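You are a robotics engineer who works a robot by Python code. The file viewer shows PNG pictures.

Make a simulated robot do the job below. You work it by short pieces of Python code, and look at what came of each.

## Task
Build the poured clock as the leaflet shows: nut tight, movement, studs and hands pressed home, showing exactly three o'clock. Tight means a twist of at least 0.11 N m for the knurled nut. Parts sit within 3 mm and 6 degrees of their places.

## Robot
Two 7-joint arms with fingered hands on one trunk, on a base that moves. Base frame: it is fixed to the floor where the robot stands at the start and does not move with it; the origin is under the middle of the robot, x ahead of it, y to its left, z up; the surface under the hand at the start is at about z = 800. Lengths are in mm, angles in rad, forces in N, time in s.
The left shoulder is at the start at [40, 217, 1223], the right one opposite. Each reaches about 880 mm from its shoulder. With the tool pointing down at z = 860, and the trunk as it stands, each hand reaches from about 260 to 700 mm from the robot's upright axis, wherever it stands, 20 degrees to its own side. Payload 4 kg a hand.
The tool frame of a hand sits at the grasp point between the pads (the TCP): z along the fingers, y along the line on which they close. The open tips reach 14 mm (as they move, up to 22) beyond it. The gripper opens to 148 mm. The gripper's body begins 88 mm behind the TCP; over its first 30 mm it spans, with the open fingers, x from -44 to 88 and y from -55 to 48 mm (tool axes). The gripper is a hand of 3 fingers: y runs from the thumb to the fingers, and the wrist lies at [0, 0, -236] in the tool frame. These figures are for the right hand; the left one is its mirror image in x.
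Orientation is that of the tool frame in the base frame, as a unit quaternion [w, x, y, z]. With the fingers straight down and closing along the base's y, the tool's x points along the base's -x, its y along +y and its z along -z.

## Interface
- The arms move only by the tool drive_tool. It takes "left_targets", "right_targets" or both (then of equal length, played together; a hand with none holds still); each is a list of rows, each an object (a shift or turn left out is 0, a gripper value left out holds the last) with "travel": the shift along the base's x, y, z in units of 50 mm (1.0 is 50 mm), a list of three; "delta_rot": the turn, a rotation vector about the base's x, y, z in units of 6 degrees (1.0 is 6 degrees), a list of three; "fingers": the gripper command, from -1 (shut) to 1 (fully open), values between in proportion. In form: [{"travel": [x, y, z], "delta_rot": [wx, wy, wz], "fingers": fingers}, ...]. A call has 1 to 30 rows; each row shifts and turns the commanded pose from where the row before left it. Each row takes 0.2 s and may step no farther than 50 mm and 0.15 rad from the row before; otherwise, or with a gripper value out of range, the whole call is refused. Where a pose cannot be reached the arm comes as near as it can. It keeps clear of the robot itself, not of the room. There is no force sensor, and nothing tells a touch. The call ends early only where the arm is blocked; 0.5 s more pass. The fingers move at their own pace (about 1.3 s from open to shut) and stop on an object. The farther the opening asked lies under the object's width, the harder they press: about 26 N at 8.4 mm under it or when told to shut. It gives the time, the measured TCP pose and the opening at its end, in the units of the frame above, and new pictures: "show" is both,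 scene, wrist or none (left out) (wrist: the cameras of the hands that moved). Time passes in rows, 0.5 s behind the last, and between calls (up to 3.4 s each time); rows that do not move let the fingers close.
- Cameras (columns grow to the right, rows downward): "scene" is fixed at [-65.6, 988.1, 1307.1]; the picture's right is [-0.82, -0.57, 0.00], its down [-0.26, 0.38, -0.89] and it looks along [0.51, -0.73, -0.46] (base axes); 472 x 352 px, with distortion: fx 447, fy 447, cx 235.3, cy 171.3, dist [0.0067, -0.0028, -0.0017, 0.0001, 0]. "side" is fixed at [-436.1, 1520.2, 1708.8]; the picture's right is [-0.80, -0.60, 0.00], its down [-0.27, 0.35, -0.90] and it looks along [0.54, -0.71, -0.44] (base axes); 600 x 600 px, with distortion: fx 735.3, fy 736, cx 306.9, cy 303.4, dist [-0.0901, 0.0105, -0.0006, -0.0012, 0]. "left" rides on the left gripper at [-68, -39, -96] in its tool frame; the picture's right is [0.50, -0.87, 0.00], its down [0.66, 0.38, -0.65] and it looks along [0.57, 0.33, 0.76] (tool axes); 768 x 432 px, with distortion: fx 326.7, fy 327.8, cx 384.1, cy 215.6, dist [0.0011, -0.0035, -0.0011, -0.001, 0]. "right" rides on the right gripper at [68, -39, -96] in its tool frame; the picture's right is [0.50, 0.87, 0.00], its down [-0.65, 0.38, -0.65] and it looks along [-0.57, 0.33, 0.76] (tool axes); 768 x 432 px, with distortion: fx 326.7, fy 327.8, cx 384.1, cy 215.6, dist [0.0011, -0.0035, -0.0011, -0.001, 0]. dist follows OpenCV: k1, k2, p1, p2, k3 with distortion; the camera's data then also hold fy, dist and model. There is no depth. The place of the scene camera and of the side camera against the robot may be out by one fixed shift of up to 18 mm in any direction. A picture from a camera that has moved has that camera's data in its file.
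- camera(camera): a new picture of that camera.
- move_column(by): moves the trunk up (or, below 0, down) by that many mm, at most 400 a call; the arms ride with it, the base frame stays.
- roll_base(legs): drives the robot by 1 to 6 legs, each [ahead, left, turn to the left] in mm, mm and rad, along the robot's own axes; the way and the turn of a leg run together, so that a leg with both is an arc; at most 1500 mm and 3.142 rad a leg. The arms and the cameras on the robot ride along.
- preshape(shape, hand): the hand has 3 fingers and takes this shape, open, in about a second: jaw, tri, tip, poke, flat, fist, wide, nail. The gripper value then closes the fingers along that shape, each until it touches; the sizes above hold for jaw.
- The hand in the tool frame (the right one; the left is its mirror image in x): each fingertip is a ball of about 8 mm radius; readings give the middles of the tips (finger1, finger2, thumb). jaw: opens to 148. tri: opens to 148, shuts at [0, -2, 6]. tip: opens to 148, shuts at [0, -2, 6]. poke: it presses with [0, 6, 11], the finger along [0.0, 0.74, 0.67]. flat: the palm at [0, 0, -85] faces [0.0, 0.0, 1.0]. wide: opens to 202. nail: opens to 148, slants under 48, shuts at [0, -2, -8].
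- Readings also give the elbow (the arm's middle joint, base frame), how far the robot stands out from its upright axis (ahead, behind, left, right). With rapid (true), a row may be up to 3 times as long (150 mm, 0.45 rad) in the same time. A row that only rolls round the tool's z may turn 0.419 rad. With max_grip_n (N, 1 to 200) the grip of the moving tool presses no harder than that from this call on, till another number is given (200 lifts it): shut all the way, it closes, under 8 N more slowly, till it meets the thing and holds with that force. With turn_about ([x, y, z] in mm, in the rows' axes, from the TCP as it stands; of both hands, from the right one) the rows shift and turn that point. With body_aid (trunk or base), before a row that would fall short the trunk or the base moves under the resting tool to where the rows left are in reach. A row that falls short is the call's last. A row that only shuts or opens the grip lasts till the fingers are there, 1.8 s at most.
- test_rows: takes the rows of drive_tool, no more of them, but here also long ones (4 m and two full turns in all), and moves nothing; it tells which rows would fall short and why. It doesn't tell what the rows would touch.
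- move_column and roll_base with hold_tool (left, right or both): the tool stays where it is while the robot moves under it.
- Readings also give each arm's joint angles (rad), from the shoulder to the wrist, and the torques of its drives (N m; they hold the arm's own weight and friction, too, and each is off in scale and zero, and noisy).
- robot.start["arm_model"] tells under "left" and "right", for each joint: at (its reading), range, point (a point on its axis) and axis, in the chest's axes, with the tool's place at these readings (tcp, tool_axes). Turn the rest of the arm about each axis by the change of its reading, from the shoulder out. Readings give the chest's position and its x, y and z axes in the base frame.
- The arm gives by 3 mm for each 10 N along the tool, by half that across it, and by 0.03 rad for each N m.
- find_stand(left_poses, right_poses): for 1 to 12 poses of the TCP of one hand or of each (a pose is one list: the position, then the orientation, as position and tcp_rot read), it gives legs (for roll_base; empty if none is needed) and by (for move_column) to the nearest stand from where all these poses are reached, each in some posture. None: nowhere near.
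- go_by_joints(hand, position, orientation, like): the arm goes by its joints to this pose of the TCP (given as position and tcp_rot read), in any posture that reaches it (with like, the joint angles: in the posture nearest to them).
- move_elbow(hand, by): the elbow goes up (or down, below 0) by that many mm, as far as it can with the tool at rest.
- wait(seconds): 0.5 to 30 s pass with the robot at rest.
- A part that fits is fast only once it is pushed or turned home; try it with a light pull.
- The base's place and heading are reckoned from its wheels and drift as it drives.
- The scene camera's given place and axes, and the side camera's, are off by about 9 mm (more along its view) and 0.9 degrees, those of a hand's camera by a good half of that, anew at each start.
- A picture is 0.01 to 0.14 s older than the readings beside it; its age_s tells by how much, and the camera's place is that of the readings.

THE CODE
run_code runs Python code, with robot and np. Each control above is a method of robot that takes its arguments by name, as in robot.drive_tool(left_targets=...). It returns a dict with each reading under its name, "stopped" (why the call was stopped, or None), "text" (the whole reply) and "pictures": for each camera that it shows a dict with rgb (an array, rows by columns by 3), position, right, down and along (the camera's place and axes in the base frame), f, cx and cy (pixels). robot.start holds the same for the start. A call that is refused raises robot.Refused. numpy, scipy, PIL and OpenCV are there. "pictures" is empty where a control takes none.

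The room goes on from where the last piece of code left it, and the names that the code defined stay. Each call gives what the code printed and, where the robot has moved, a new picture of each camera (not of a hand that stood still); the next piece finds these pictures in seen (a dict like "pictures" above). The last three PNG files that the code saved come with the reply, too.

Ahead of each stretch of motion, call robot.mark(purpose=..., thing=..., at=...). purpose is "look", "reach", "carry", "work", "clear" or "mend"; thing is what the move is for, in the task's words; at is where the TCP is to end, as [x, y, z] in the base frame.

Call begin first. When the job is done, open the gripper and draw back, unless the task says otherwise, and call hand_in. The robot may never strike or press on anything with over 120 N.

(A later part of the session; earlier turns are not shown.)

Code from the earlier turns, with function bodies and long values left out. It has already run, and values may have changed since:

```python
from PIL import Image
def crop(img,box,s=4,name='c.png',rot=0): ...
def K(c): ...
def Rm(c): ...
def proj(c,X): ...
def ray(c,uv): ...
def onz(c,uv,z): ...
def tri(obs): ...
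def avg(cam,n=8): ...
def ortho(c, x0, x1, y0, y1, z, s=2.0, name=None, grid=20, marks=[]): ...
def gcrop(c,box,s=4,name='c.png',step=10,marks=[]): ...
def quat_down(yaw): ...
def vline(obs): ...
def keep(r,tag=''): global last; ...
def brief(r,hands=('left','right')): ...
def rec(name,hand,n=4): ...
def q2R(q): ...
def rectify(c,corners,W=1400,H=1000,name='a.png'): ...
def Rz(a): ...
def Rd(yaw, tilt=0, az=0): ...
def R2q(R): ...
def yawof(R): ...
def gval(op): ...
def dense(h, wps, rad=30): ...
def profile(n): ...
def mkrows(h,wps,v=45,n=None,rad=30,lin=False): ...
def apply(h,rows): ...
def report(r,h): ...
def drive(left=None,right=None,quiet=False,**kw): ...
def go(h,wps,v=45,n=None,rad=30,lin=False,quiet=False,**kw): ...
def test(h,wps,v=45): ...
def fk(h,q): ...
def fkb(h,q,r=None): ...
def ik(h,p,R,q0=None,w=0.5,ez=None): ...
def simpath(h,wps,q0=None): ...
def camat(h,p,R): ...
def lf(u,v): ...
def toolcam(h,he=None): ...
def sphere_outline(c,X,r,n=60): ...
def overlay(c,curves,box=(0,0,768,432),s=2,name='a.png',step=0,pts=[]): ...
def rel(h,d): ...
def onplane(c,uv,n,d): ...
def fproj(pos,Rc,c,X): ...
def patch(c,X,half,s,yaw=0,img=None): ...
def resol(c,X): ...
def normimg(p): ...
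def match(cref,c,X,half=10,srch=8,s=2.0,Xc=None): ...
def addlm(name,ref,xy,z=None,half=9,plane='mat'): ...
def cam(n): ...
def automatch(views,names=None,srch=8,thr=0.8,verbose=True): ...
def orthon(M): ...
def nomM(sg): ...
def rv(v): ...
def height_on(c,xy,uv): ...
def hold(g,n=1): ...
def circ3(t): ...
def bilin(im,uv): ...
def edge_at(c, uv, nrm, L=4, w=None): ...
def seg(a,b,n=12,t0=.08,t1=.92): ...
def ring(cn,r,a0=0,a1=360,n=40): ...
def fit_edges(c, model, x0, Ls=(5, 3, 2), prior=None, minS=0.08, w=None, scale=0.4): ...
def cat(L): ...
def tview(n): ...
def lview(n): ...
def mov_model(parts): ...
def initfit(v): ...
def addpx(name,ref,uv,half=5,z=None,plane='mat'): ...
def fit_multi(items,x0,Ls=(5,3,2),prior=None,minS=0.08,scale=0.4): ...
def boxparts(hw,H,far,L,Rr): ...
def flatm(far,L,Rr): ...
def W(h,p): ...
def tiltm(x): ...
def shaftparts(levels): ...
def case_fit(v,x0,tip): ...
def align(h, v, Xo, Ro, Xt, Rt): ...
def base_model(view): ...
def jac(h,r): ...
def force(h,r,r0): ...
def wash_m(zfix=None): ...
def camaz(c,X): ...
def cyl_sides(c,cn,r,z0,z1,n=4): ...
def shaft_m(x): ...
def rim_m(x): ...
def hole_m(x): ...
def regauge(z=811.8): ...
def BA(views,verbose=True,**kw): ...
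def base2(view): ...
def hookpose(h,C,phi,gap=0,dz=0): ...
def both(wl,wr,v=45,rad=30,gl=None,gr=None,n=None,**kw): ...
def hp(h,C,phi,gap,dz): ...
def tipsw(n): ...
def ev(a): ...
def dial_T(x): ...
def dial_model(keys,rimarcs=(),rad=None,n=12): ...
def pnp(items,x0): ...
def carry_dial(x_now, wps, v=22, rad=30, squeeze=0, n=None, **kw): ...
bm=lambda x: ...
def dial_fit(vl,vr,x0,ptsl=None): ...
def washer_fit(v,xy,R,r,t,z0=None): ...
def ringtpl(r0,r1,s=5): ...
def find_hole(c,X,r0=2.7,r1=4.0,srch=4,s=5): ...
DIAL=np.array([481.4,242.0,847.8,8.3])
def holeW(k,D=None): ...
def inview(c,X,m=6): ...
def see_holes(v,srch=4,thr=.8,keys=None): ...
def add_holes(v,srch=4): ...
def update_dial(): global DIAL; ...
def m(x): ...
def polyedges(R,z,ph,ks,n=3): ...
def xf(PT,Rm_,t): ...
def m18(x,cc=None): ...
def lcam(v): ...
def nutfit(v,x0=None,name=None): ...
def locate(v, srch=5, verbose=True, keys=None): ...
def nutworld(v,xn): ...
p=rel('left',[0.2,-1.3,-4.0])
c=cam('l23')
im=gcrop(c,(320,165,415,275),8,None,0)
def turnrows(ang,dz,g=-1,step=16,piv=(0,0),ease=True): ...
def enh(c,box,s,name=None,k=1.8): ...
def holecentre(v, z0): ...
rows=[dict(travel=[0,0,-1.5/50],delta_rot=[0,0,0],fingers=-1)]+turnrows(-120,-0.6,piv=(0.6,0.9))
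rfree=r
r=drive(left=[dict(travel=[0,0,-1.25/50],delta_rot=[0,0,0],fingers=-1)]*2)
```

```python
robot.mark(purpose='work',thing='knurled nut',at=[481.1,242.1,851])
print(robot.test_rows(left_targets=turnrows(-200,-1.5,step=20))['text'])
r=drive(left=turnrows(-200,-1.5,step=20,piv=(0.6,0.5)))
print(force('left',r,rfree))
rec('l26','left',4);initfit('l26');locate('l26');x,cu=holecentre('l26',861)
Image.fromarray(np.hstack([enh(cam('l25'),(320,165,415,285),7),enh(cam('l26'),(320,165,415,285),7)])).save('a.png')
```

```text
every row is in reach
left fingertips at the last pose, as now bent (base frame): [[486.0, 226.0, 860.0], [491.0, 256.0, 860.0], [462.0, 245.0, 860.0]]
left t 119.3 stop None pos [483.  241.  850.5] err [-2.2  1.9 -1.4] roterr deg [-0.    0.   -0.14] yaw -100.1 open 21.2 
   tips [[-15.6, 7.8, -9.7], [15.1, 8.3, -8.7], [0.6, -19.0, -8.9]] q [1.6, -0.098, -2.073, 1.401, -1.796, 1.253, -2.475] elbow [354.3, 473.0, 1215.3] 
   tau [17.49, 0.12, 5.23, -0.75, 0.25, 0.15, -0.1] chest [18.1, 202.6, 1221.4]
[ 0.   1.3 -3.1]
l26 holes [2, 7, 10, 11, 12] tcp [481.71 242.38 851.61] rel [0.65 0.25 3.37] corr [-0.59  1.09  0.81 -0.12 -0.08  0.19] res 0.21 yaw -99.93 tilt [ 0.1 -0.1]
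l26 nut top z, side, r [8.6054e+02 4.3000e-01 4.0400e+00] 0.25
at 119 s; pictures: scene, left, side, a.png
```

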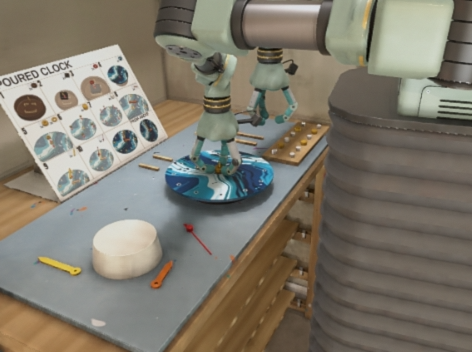

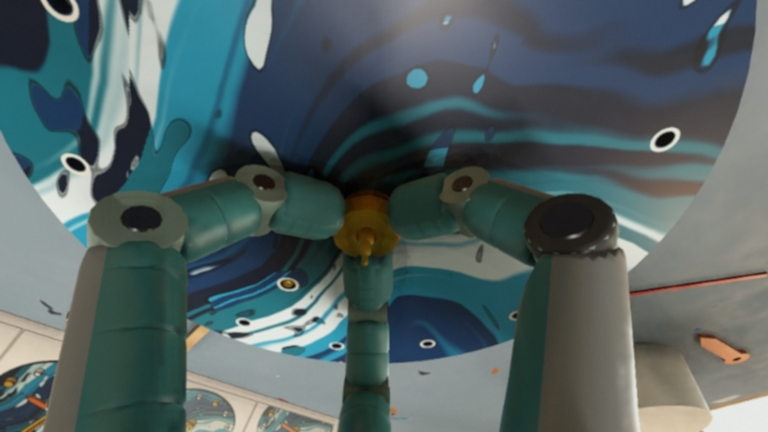

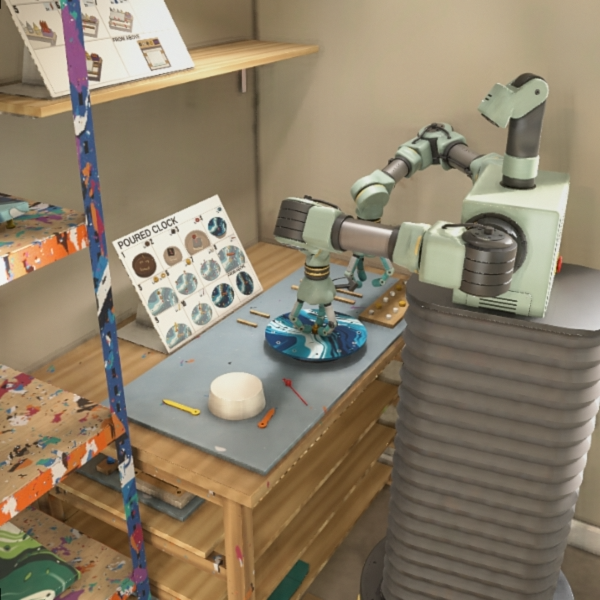

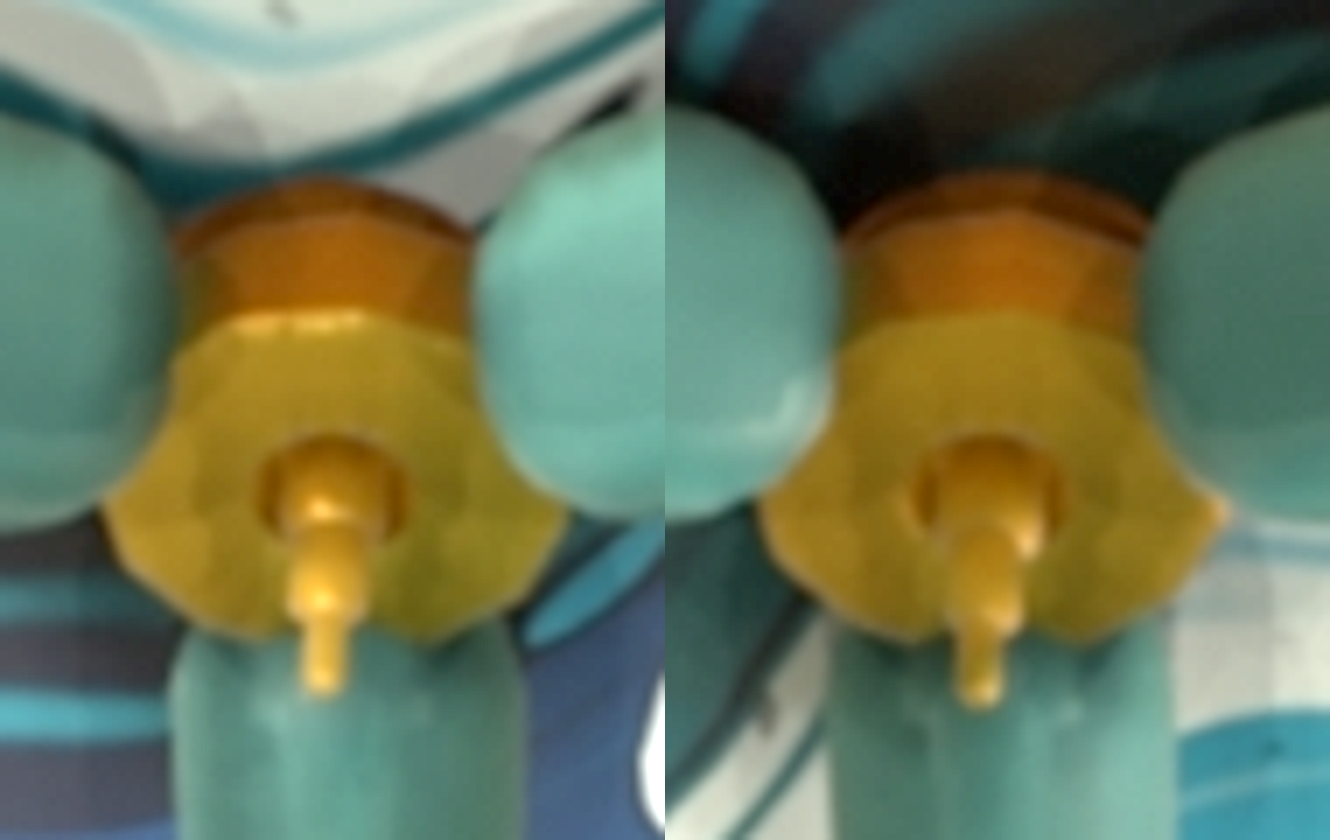

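```python
def nutW(v,z0,ph0=None,name=None,H=7.4):
    c=cam(v);az=camaz(c,DIAL[:3])
    def m(x):
        return xf(cat([polyedges(12.9,0,x[3],[3,4,7,8],4),polyedges(12.9,-x[4],x[3],[-1,0],5),polyedges(12.9,0,x[3],[-1,0],4),ring((0,0,0),4.2,az-110,az+110,14)]),np.eye(3),np.array([DIAL[0]+x[0],DIAL[1]+x[1],x[2]]))
    x,i=fit_multi([(c,m)],[0,0,z0,az if ph0 is None else ph0,H],Ls=(3,2,1.5),prior=[.3,.3,3,10,1],minS=.03);print(v,'dx dy ztop phase H',x.round(2),round(i['med'],2),i['sd'].round(2),'az %.1f'%az)
    im=overlay(c,[i['cur'][0][0],proj(c,ring((*DIAL[:2],DIAL[2]),11,az-60,az+60,12)[0]),proj(c,ring((*DIAL[:2],DIAL[2]+1.5),11,az-60,az+60,12)[0]),proj(c,ring((*DIAL[:2],874.1),1,n=10)[0])],(325,175,410,275),7,name)
    return x,im
ims=[nutW(v,z)[1] for v,z in (('l24',863),('l25',862),('l26',860.7))]
Image.fromarray(np.clip(np.hstack(ims)*1.5,0,255).astype(np.uint8)).save('a.png')
```

```text
l24 dx dy ztop phase H [4.4000e-01 1.0700e+00 8.6441e+02 6.5380e+01 7.3000e+00] 0.25 [0.17 0.36 0.46 1.97 0.15] az 66.2
l25 dx dy ztop phase H [-1.6000e-01 -7.3000e-01  8.6122e+02  6.3930e+01  7.7900e+00] 0.16 [0.14 0.3  0.33 1.67 0.16] az 66.2
l26 dx dy ztop phase H [   1.81    1.08  858.56 -133.5     8.24] 0.3 [0.31 0.33 0.48 2.14 0.2 ] az -134.3
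at 119 s; pictures: a.png
```

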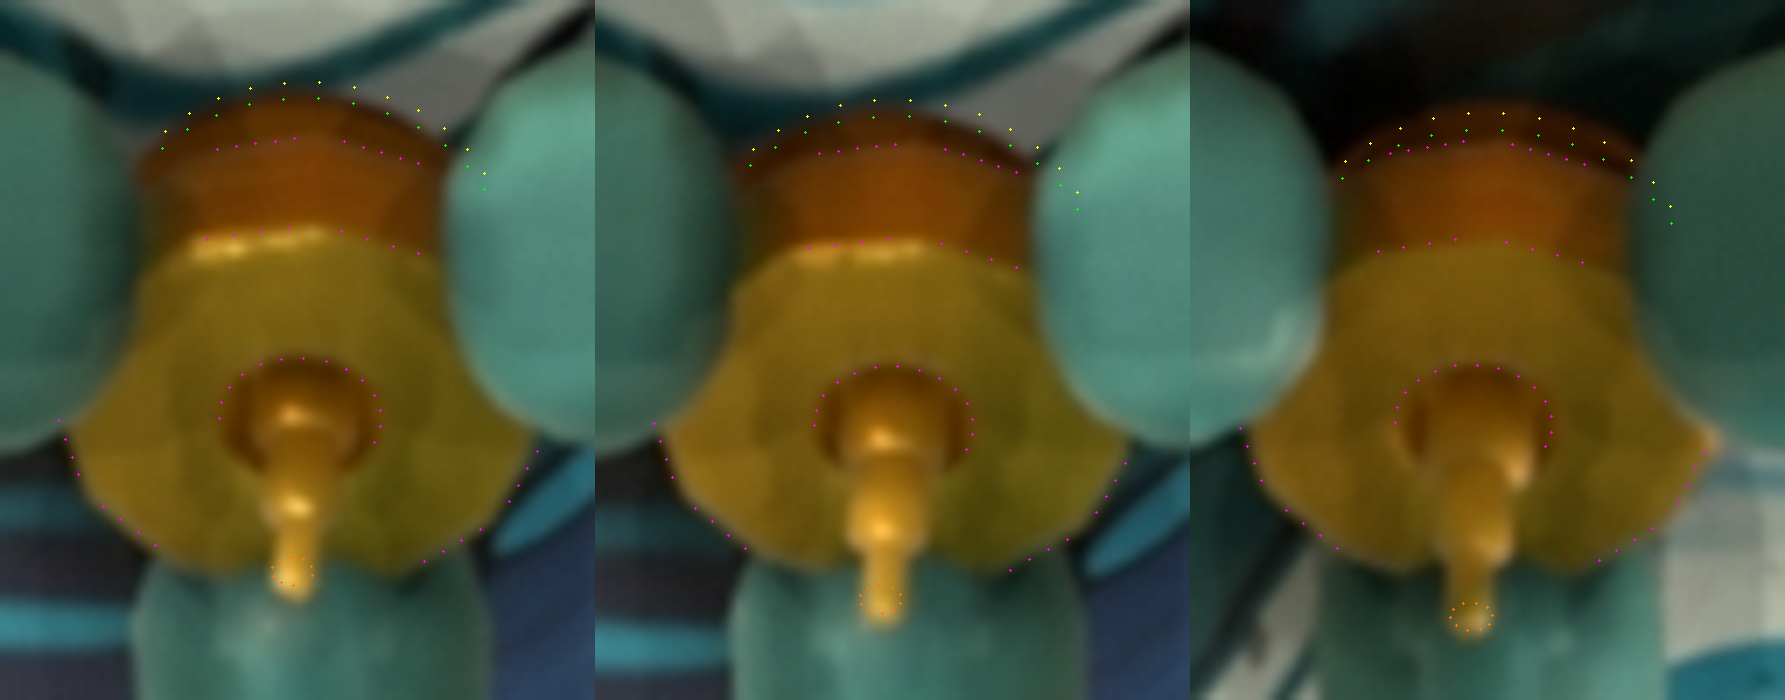

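```python
g=gval(38)
robot.mark(purpose='reach',thing='knurled nut',at=[481.1,242.1,851.5])
rows=hold(g,1)+turnrows(320,0,g=g,step=23,piv=(-0.3,-0.1))
r=drive(left=rows);rfree=r
rec('l27','left',4);initfit('l27');locate('l27');x,cu=holecentre('l27',860.5)
x,im=nutW('l27',860.5,ph0=-133.5+330)
Image.fromarray(np.hstack([np.clip(im*1.5,0,255).astype(np.uint8),enh(cam('l27'),(325,175,410,275),7)])).save('a.png')
```

```text
left t 123.9 stop None pos [482.8 241.2 850.2] err [-2.4  2.3 -1.7] roterr deg [ 0.25 -0.03  0.35] yaw -139.7 open 37.4 
   tips [[-24.1, 13.0, -8.0], [23.4, 12.9, -7.5], [-0.2, -27.4, -9.6]] q [1.206, -0.016, -1.489, 1.398, -2.573, 1.925, 2.775] elbow [330.7, 493.1, 1095.5] 
   tau [17.38, -2.48, 6.62, 2.14, 0.02, -0.06, -0.01] chest [17.7, 201.7, 1224.1]
l27 holes [1, 2, 4, 8, 11] tcp [481.85 242.47 851.23] rel [0.79 0.34 3.  ] corr [ 0.15  0.33  0.89 -0.1   0.01  0.12] res 0.28 yaw -139.55 tilt [0.   0.18]
l27 nut top z, side, r [8.6119e+02 4.9000e-01 4.2700e+00] 0.19
l27 dx dy ztop phase H [ 2.4900e+00 -3.6000e-01  8.5852e+02  1.9228e+02  8.2800e+00] 0.21 [0.36 0.06 0.39 1.68 0.16] az -173.9
at 124 s; pictures: scene, left, side, a.png
```

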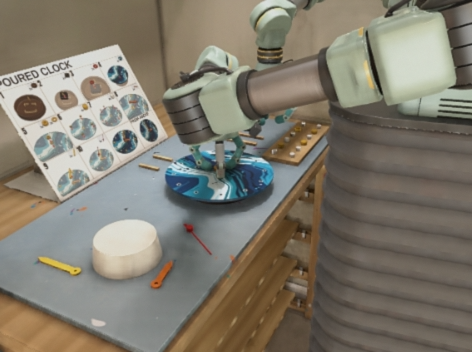

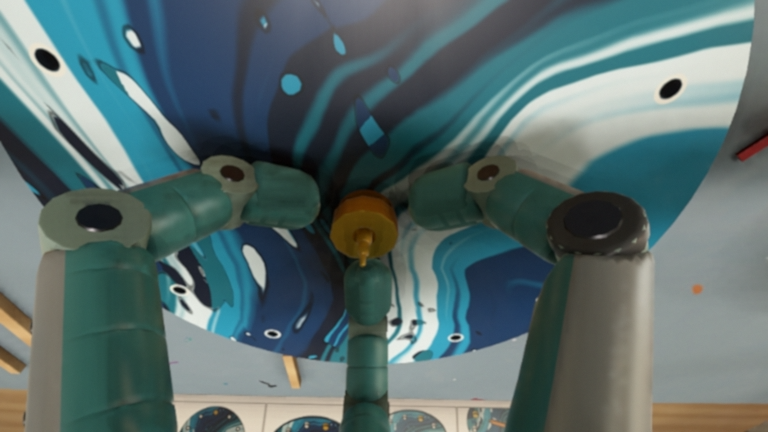

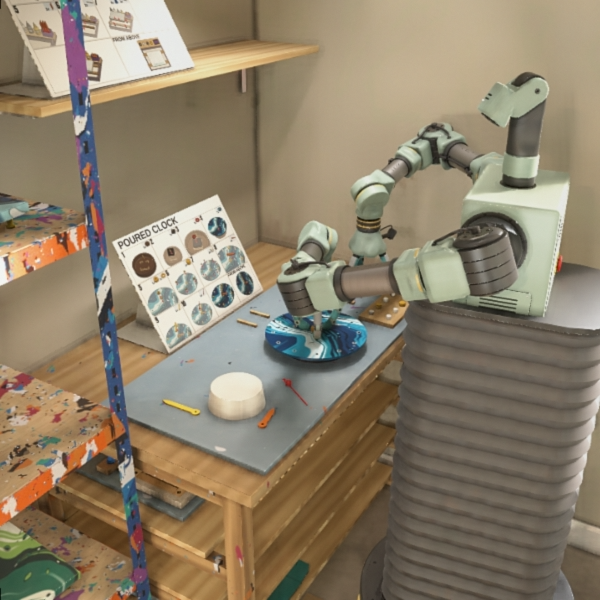

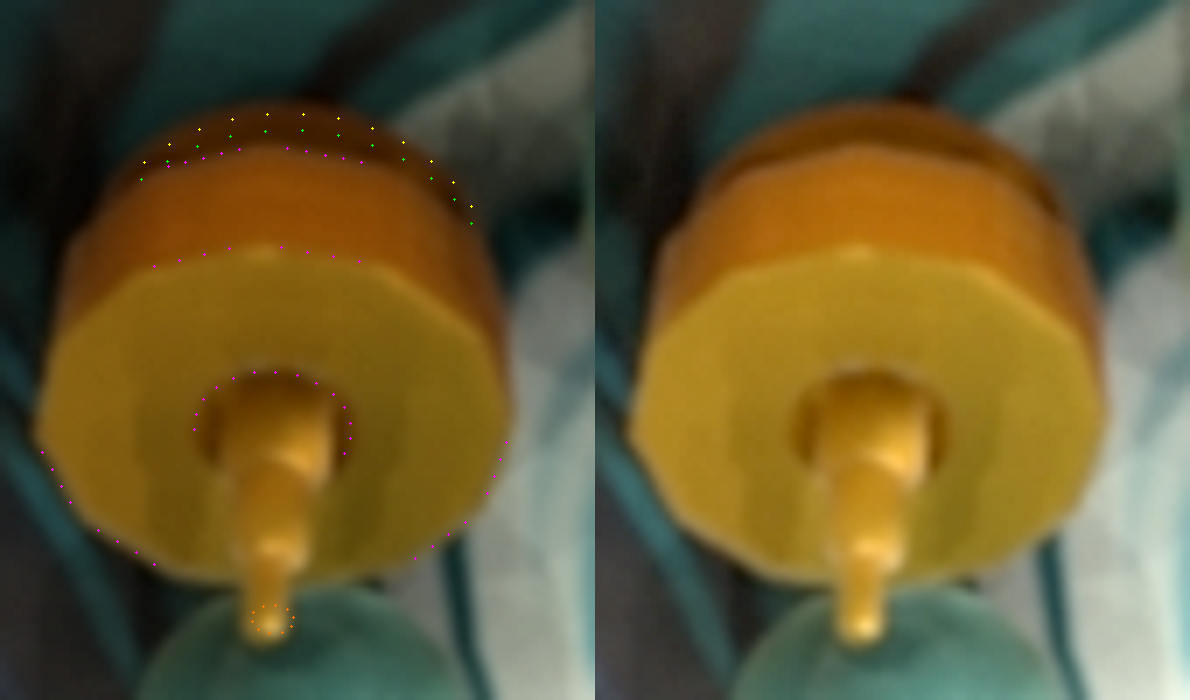

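```python
robot.mark(purpose='work',thing='knurled nut',at=[481.1,242.1,850.3])
rows=[dict(travel=[-0.6/50,-0.2/50,0],delta_rot=[0,0,0],fingers=-1)]+hold(-1,1)+turnrows(-200,-1.0,step=20)
r=drive(left=rows,max_grip_n=10)
rec('l28','left',4);initfit('l28');locate('l28');x,cu=holecentre('l28',859.5)
Image.fromarray(np.hstack([enh(cam('l26'),(320,165,415,285),7),enh(cam('l28'),(320,165,415,285),7)])).save('a.png')
```

```text
left t 128.1 stop None pos [482.3 241.4 849.3] err [-2.3  2.7 -1.6] roterr deg [0.09 0.13 0.04] yaw 20.0 open 21.4 
   tips [[-15.1, 9.0, -9.5], [16.7, 8.0, -9.6], [0.1, -18.1, -8.9]] q [1.496, -0.056, -1.932, 1.396, -1.99, 1.414, -0.428] elbow [350.1, 483.1, 1186.7] 
   tau [18.97, 0.01, 5.97, -0.57, -0.03, 0.1, -0.1] chest [17.7, 201.5, 1225.2]
l28 holes [3, 6, 7, 8, 10] tcp [480.7  241.98 849.2 ] rel [-0.36 -0.15  0.97] corr [-0.52  0.18 -0.2   0.02 -0.02  0.22] res 0.10 yaw 20.23 tilt [-0.08  0.09]
l28 nut top z, side, r [ 8.6045e+02 -3.3000e-01  4.2300e+00] 0.14
at 128 s; pictures: scene, left, side, a.png
```

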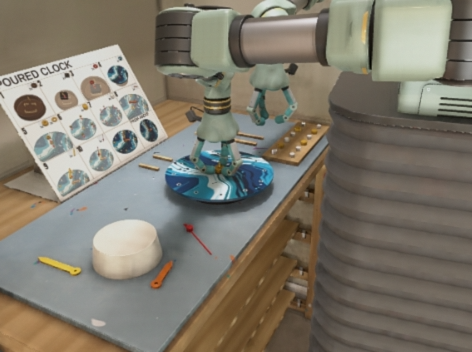

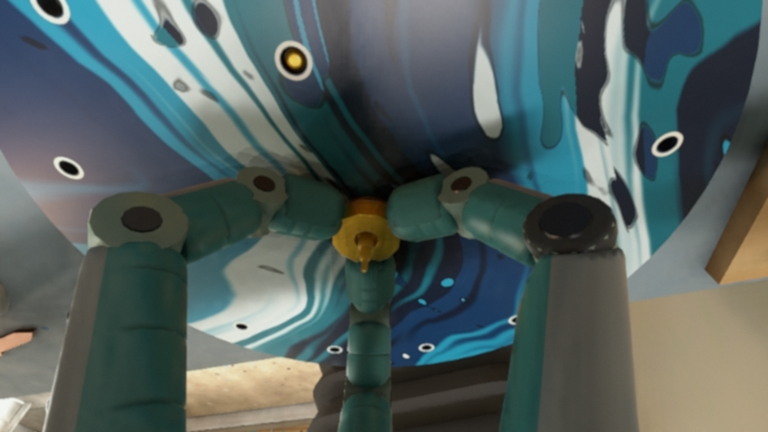

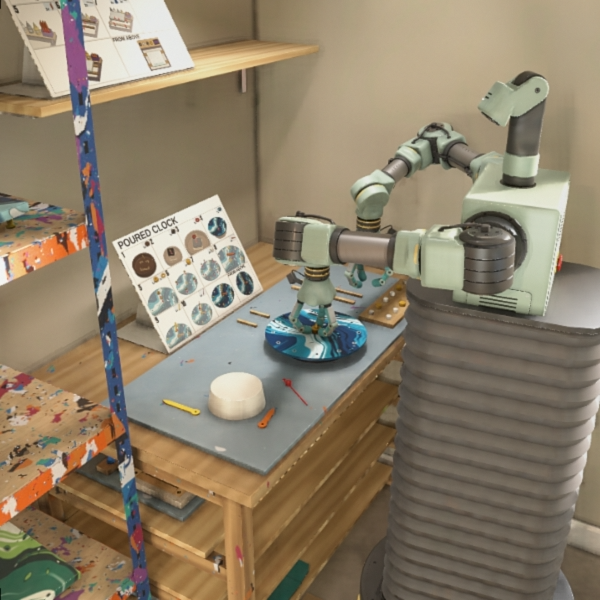

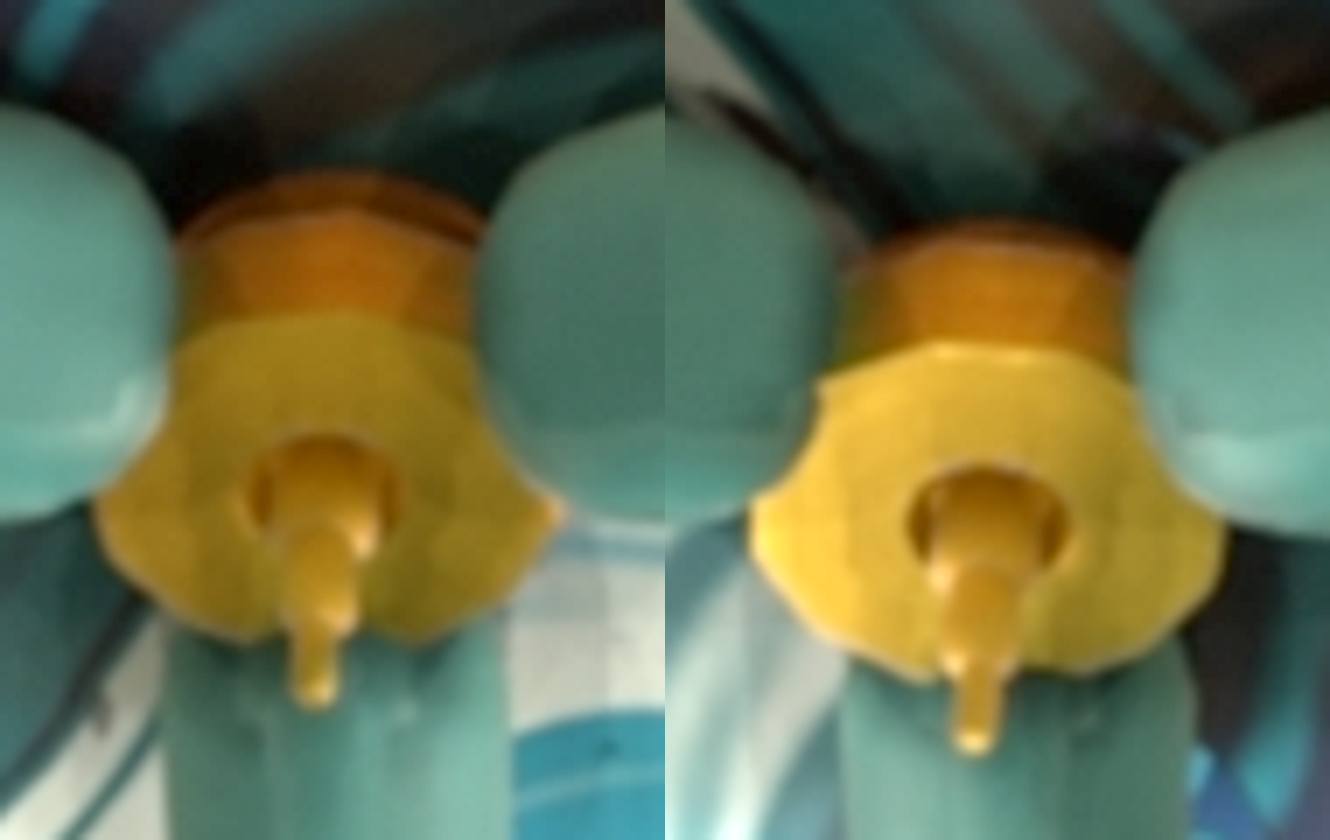

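```python
r=drive(left=turnrows(-140,0.3,step=22))
rec('l29','left',4);initfit('l29');locate('l29');x,cu=holecentre('l29',859.5)
robot.mark(purpose='reach',thing='knurled nut',at=[481.1,242.1,850.3])
r=drive(left=hold(g,1)+turnrows(340,0.3,g=g,step=23));rfree=r
rec('l30','left',4);initfit('l30');locate('l30');x,cu=holecentre('l30',859.5)
x,im=nutW('l30',859.5)
Image.fromarray(np.hstack([enh(cam('l27'),(325,175,410,285),7),enh(cam('l30'),(325,175,410,285),7)])).save('a.png')
```

```text
left t 130.3 stop None pos [482.8 241.3 849.2] err [-1.8  2.6 -2. ] roterr deg [0.24 0.27 0.  ] yaw -120.0 open 20.8 
   tips [[-16.2, 8.0, -8.8], [15.0, 9.4, -9.1], [0.1, -18.1, -8.9]] q [1.607, -0.112, -2.107, 1.389, -1.758, 1.22, -2.82] elbow [353.1, 469.2, 1223.1] 
   tau [18.13, -0.05, 6.19, -0.94, 0.25, 0.14, -0.1] chest [17.9, 201.5, 1225.2]
l29 holes [1, 3, 7, 8, 10, 11, 12] tcp [481.42 242.38 849.18] rel [0.36 0.25 0.95] corr [ 0.18  0.03 -0.37 -0.15  0.07  0.22] res 0.28 yaw -119.78 tilt [-0.32  0.03]
l29 nut top z, side, r [8.5985e+02 5.1000e-01 4.2100e+00] 0.18
left t 135.2 stop None pos [482.3 241.8 849.2] err [-2.3  3.1 -2.3] roterr deg [0.28 0.23 0.24] yaw -139.8 open 37.1 
   tips [[-23.7, 14.2, -8.7], [22.8, 12.5, -7.8], [-0.1, -27.3, -8.8]] q [1.206, -0.016, -1.494, 1.395, -2.562, 1.918, 2.777] elbow [330.5, 492.1, 1096.9] 
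   tau [17.35, -2.53, 6.66, 1.7, 0.17, -0.05, -0.1] chest [18.4, 201.9, 1223.2]
l30 holes [1, 2, 4, 8, 11] tcp [481.07 242.83 849.1 ] rel [0.01 0.7  0.87] corr [ 0.2   0.7   0.27 -0.13  0.02  0.02] res 0.27 yaw -139.74 tilt [-0.24  0.13]
l30 nut top z, side, r [8.6016e+02 4.1000e-01 4.2900e+00] 0.23
l30 dx dy ztop phase H [ 2.2700e+00 -3.7000e-01  8.5777e+02 -1.7048e+02  8.1200e+00] 0.28 [0.42 0.07 0.46 1.81 0.17] az -174.5
at 135 s; pictures: scene, left, side, a.png
```

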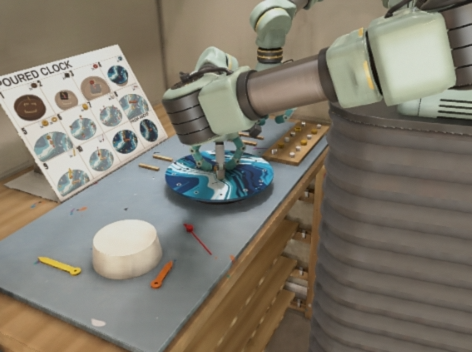

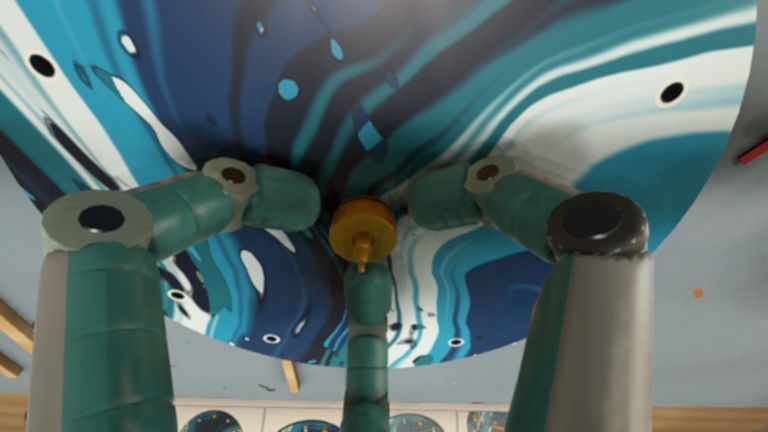

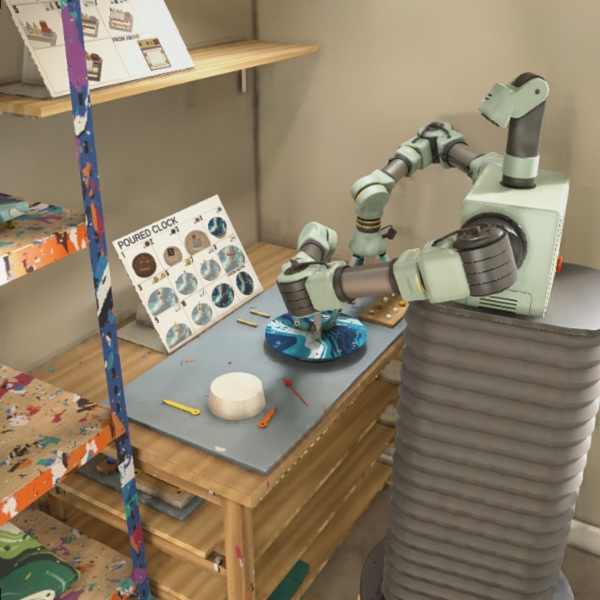

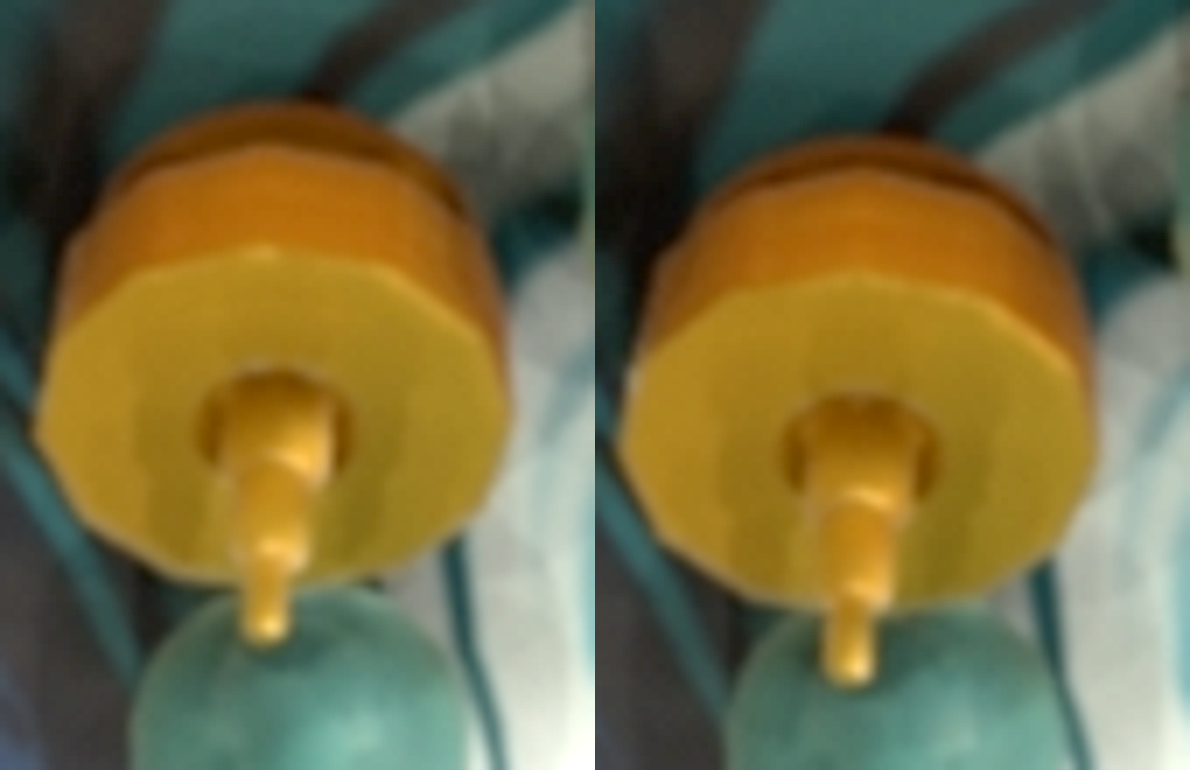

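```python
robot.mark(purpose='work',thing='knurled nut',at=[481.1,242.1,849.5])
rows=[dict(travel=[0,-0.7/50,0.3/50],delta_rot=[0,0,0],fingers=-1)]+hold(-1,1)+turnrows(-340,0,step=22)
r=drive(left=rows)
rec('l31','left',4);initfit('l31');locate('l31');x,cu=holecentre('l31',859)
robot.mark(purpose='reach',thing='knurled nut',at=[481.1,242.1,849.5])
r=drive(left=hold(g,1)+turnrows(340,0.,g=g,step=23));rfree=r
rec('l32','left',4);initfit('l32');locate('l32');x,cu=holecentre('l32',859)
x,im=nutW('l32',858.5)
Image.fromarray(np.hstack([enh(cam('l30'),(325,175,410,285),7),enh(cam('l32'),(325,175,410,285),7)])).save('a.png')
```

```text
left t 140.3 stop None pos [481.3 242.1 848.6] err [-3.3  4.1 -3.2] roterr deg [0.26 0.02 0.  ] yaw -120.0 open 21.4 
   tips [[-15.0, 9.1, -9.1], [14.9, 8.5, -9.2], [-0.2, -17.7, -9.2]] q [1.611, -0.108, -2.101, 1.401, -1.766, 1.223, -2.81] elbow [356.6, 467.9, 1222.1] 
   tau [19.8, 0.32, 6.4, -0.85, 0.32, 0.42, -0.1] chest [17.8, 201.4, 1221.9]
l31 holes [1, 3, 7, 8, 10, 11, 12] tcp [481.44 242.15 848.78] rel [0.38 0.02 0.55] corr [ 0.8   0.02  0.58 -0.08 -0.01  0.2 ] res 0.25 yaw -119.78 tilt [-0.04  0.06]
l31 nut top z, side, r [8.5907e+02 4.1000e-01 4.3100e+00] 0.17
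left t 145.2 stop None pos [481.7 242.3 850.5] err [-2.9  4.3 -1.3] roterr deg [0.07 0.15 0.5 ] yaw -139.5 open 36.7 
   tips [[-21.8, 15.0, -7.4], [23.2, 13.3, -8.5], [0.1, -27.4, -8.3]] q [1.213, -0.012, -1.51, 1.396, -2.541, 1.894, 2.798] elbow [328.7, 491.6, 1099.8] 
   tau [17.94, -1.99, 6.38, 2.12, 0.03, 0.04, -0.04] chest [18.0, 202.0, 1225.3]
l32 holes [1, 2, 4, 8, 11] tcp [480.82 241.83 850.27] rel [-0.24 -0.3   2.04] corr [-0.19 -0.43 -1.08 -0.2   0.02  0.1 ] res 0.18 yaw -139.39 tilt [-0.16 -0.2 ]
l32 nut top z, side, r [8.5911e+02 4.9000e-01 4.2500e+00] 0.19
l32 dx dy ztop phase H [ 2.2600e+00 -4.8000e-01  8.5685e+02 -1.7082e+02  1.0650e+01] 0.22 [0.34 0.06 0.37 1.7  0.18] az -173.9
at 145 s; pictures: scene, side, a.png
```

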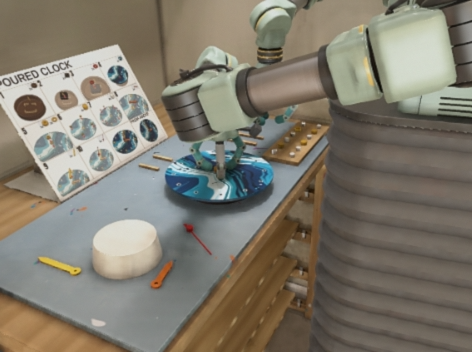

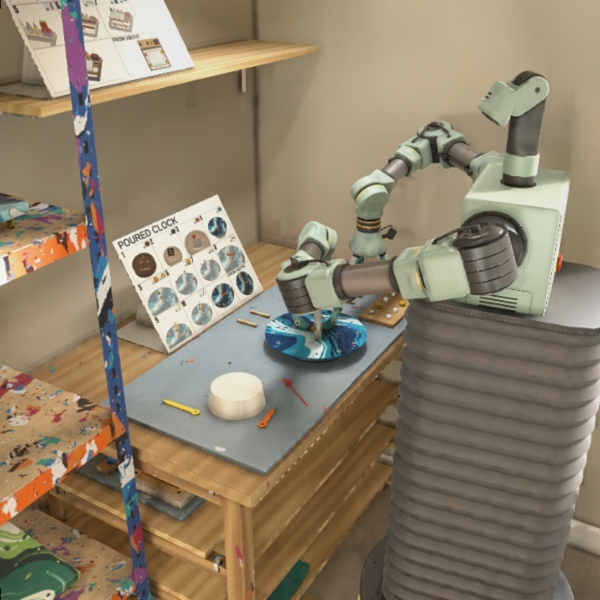

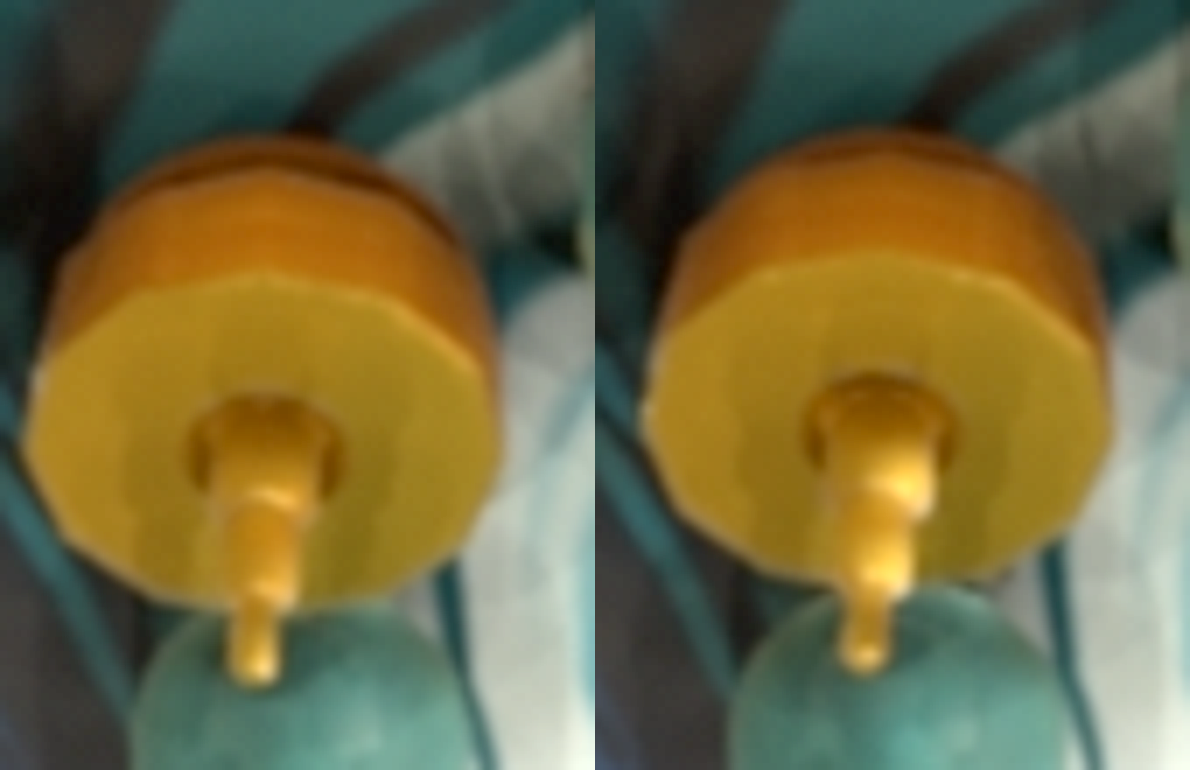

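```python
def nutW2(v,z0,ph0,H=7.8):
    c=cam(v);az=camaz(c,DIAL[:3]);side=np.array([-np.sin(np.radians(az)),np.cos(np.radians(az))])
    def m(x):
        return xf(cat([polyedges(x[0],0,x[3],[2,3,4,7,8,9],4),polyedges(x[0],-x[4],x[3],[-1,0],6),polyedges(x[0],0,x[3],[-1,0],4),ring((0,0,0),x[5],az-110,az+110,14)]),np.eye(3),np.array([*(DIAL[:2]+side*x[1]),x[2]]))
    x,i=fit_multi([(c,m)],[12.7,0.4,z0,ph0,H,4.25],Ls=(1.5,1.2),prior=[1,1,3,10,1,.3],minS=.02);print(v,'R side ztop phase H r',np.round(x,2).tolist(),round(i['med'],2),'bottom %.2f'%(x[2]-x[4]))
    return x,overlay(c,[i['cur'][0][0]],(325,175,410,275),7,None)
ims=[nutW2(v,z,190)[1] for v,z in (('l27',861.1),('l30',860.1),('l32',859.1))]
Image.fromarray(np.clip(np.hstack(ims)*1.8,0,255).astype(np.uint8)).save('a.png')
ims=[]
for v in ('l16','l21'):
    c=cam(v);az=camaz(c,DIAL[:3])
    def m(x): return cat([ring((x[0],x[1],DIAL[2]+x[3]),x[2],az+80,az+150,10),ring((x[0],x[1],DIAL[2]+x[3]),x[2],az+210,az+280,10),ring((x[0],x[1],DIAL[2]),x[2],az-70,az+70,18),ring((x[0],x[1],DIAL[2]+x[3]),x[2],az-40,az+40,10)])
    x,i=fit_multi([(c,m)],[*DIAL[:2],11,1.5],Ls=(2,1,1),prior=[2,2,2,1],minS=.02);print(v,x.round(2),i['sd'].round(2))
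    u=proj(c,DIAL[:3])[0].astype(int);ims.append(overlay(c,[i['cur'][0][0]],(u[0]-35,u[1]-35,u[0]+35,u[1]+35),10,None))
Image.fromarray(np.clip(np.hstack(ims)*1.8,0,255).astype(np.uint8)).save('b.png')
```

```text
l27 R side ztop phase H r [12.68, 0.46, 861.25, 192.33, 8.05, 4.29] 0.16 bottom 853.20
l30 R side ztop phase H r [12.67, 0.5, 860.24, 189.57, 7.93, 4.33] 0.24 bottom 852.31
l32 R side ztop phase H r [12.73, 0.48, 859.32, 188.43, 7.8, 4.36] 0.19 bottom 851.52
l16 [ 4.7975e+02  2.4180e+02  1.1370e+01 -1.0000e-02] [0.12 0.07 0.07 0.24]
l21 [4.8095e+02 2.4154e+02 1.1160e+01 4.0000e-02] [0.13 0.07 0.08 0.25]
at 145 s; pictures: a.png, b.png
```

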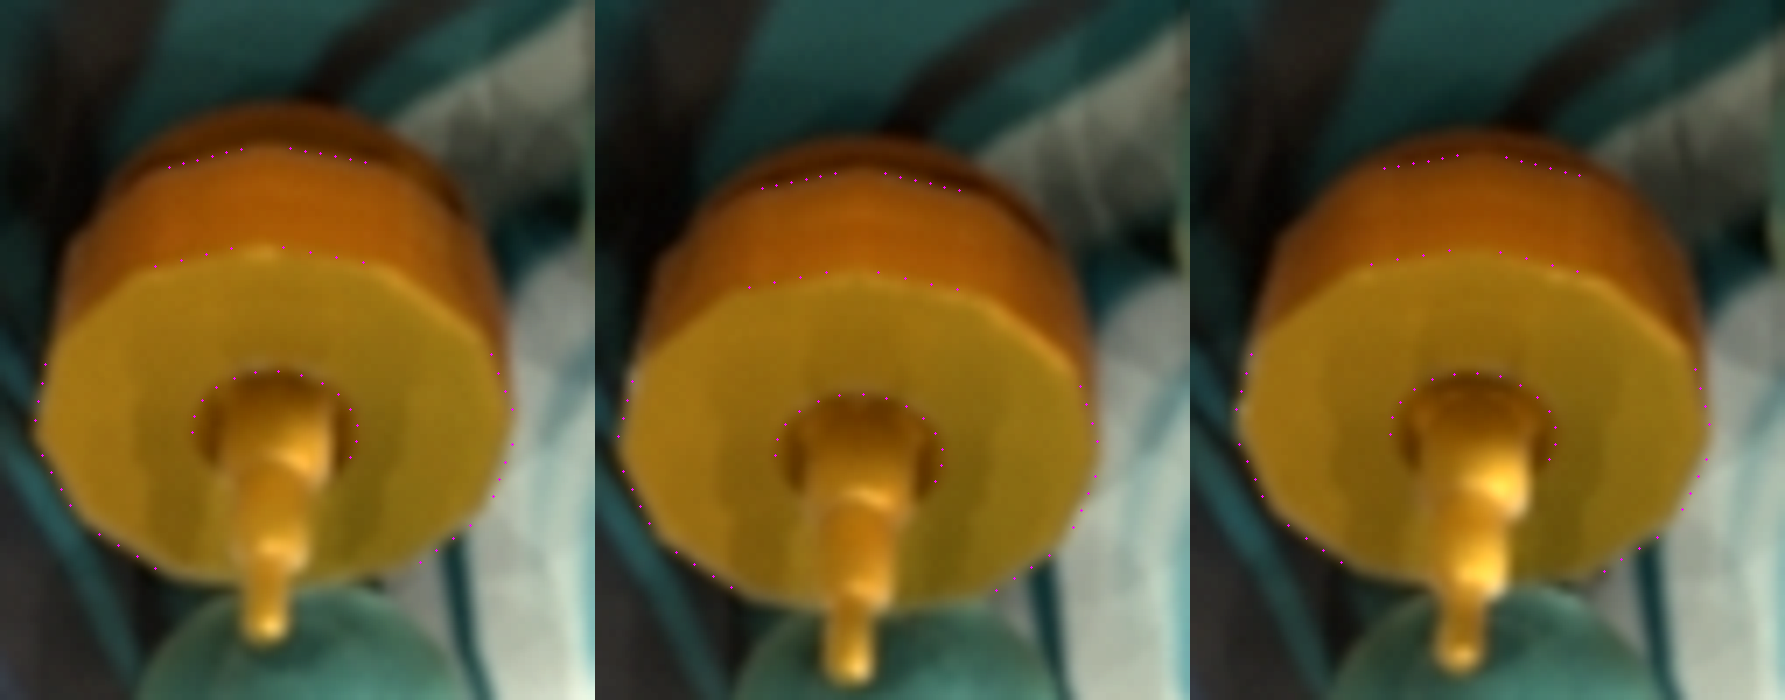

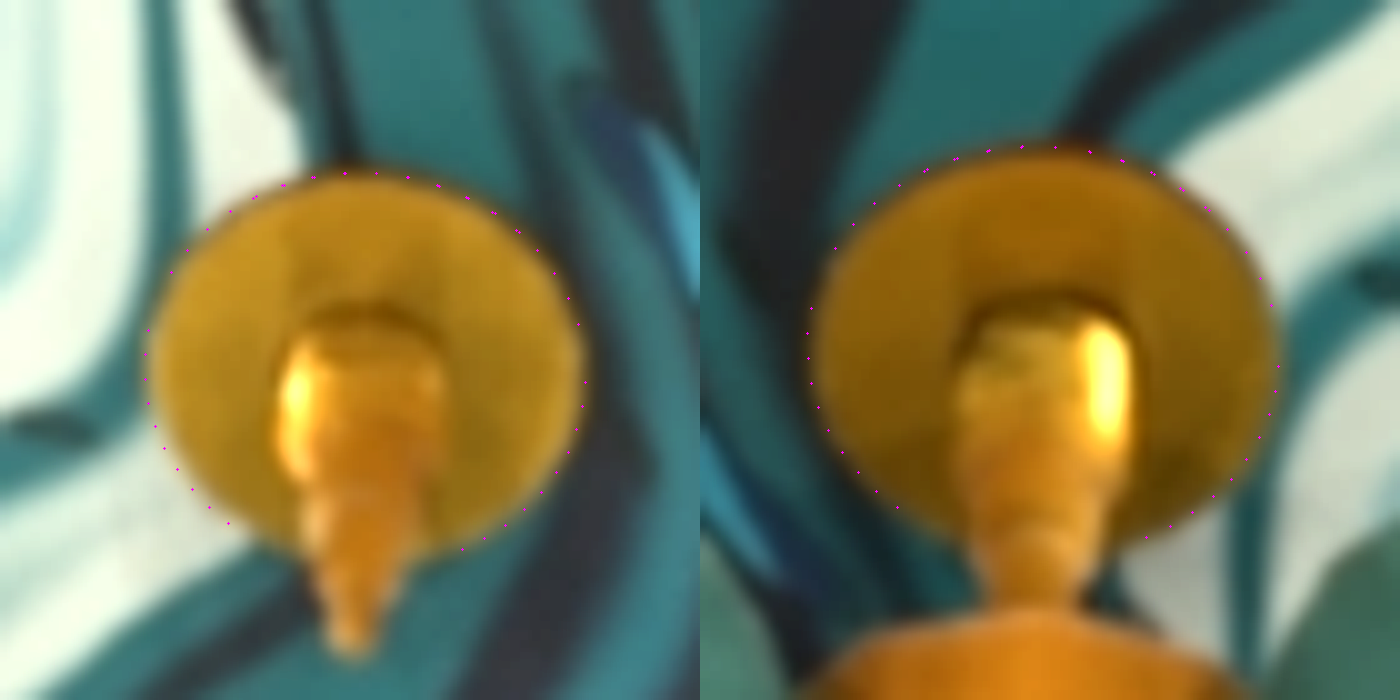

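```python
robot.mark(purpose='work',thing='knurled nut',at=[481.1,242.1,849.5])
rows=hold(-1,2)+turnrows(-340,0,step=22)
r=drive(left=rows)
rec('l33','left',4);initfit('l33');locate('l33');x,cu=holecentre('l33',858.2)
Image.fromarray(np.hstack([enh(cam('l31'),(325,175,410,285),7),enh(cam('l33'),(325,175,410,285),7)])).save('a.png')
```

```text
left t 150.4 stop None pos [481.5 240.7 849.1] err [-3.1  2.7 -2.7] roterr deg [-0.11  0.2   0.26] yaw -119.7 open 20.9 
   tips [[-16.0, 7.9, -8.0], [15.7, 7.3, -7.4], [-0.2, -19.2, -8.5]] q [1.611, -0.115, -2.114, 1.391, -1.747, 1.21, -2.812] elbow [355.8, 465.5, 1222.9] 
   tau [20.03, 0.96, 6.17, -1.62, -0.11, 0.18, -0.08] chest [18.2, 201.7, 1225.0]
l33 holes [1, 3, 7, 8, 10, 11, 12] tcp [481.76 241.77 849.24] rel [ 0.7  -0.35  1.01] corr [1.   0.21 0.01 0.02 0.02 0.41] res 0.25 yaw -119.31 tilt [-0.28 -0.08]
l33 nut top z, side, r [8.5778e+02 6.8000e-01 4.1000e+00] 0.26
at 150 s; pictures: scene, left, side, a.png
```

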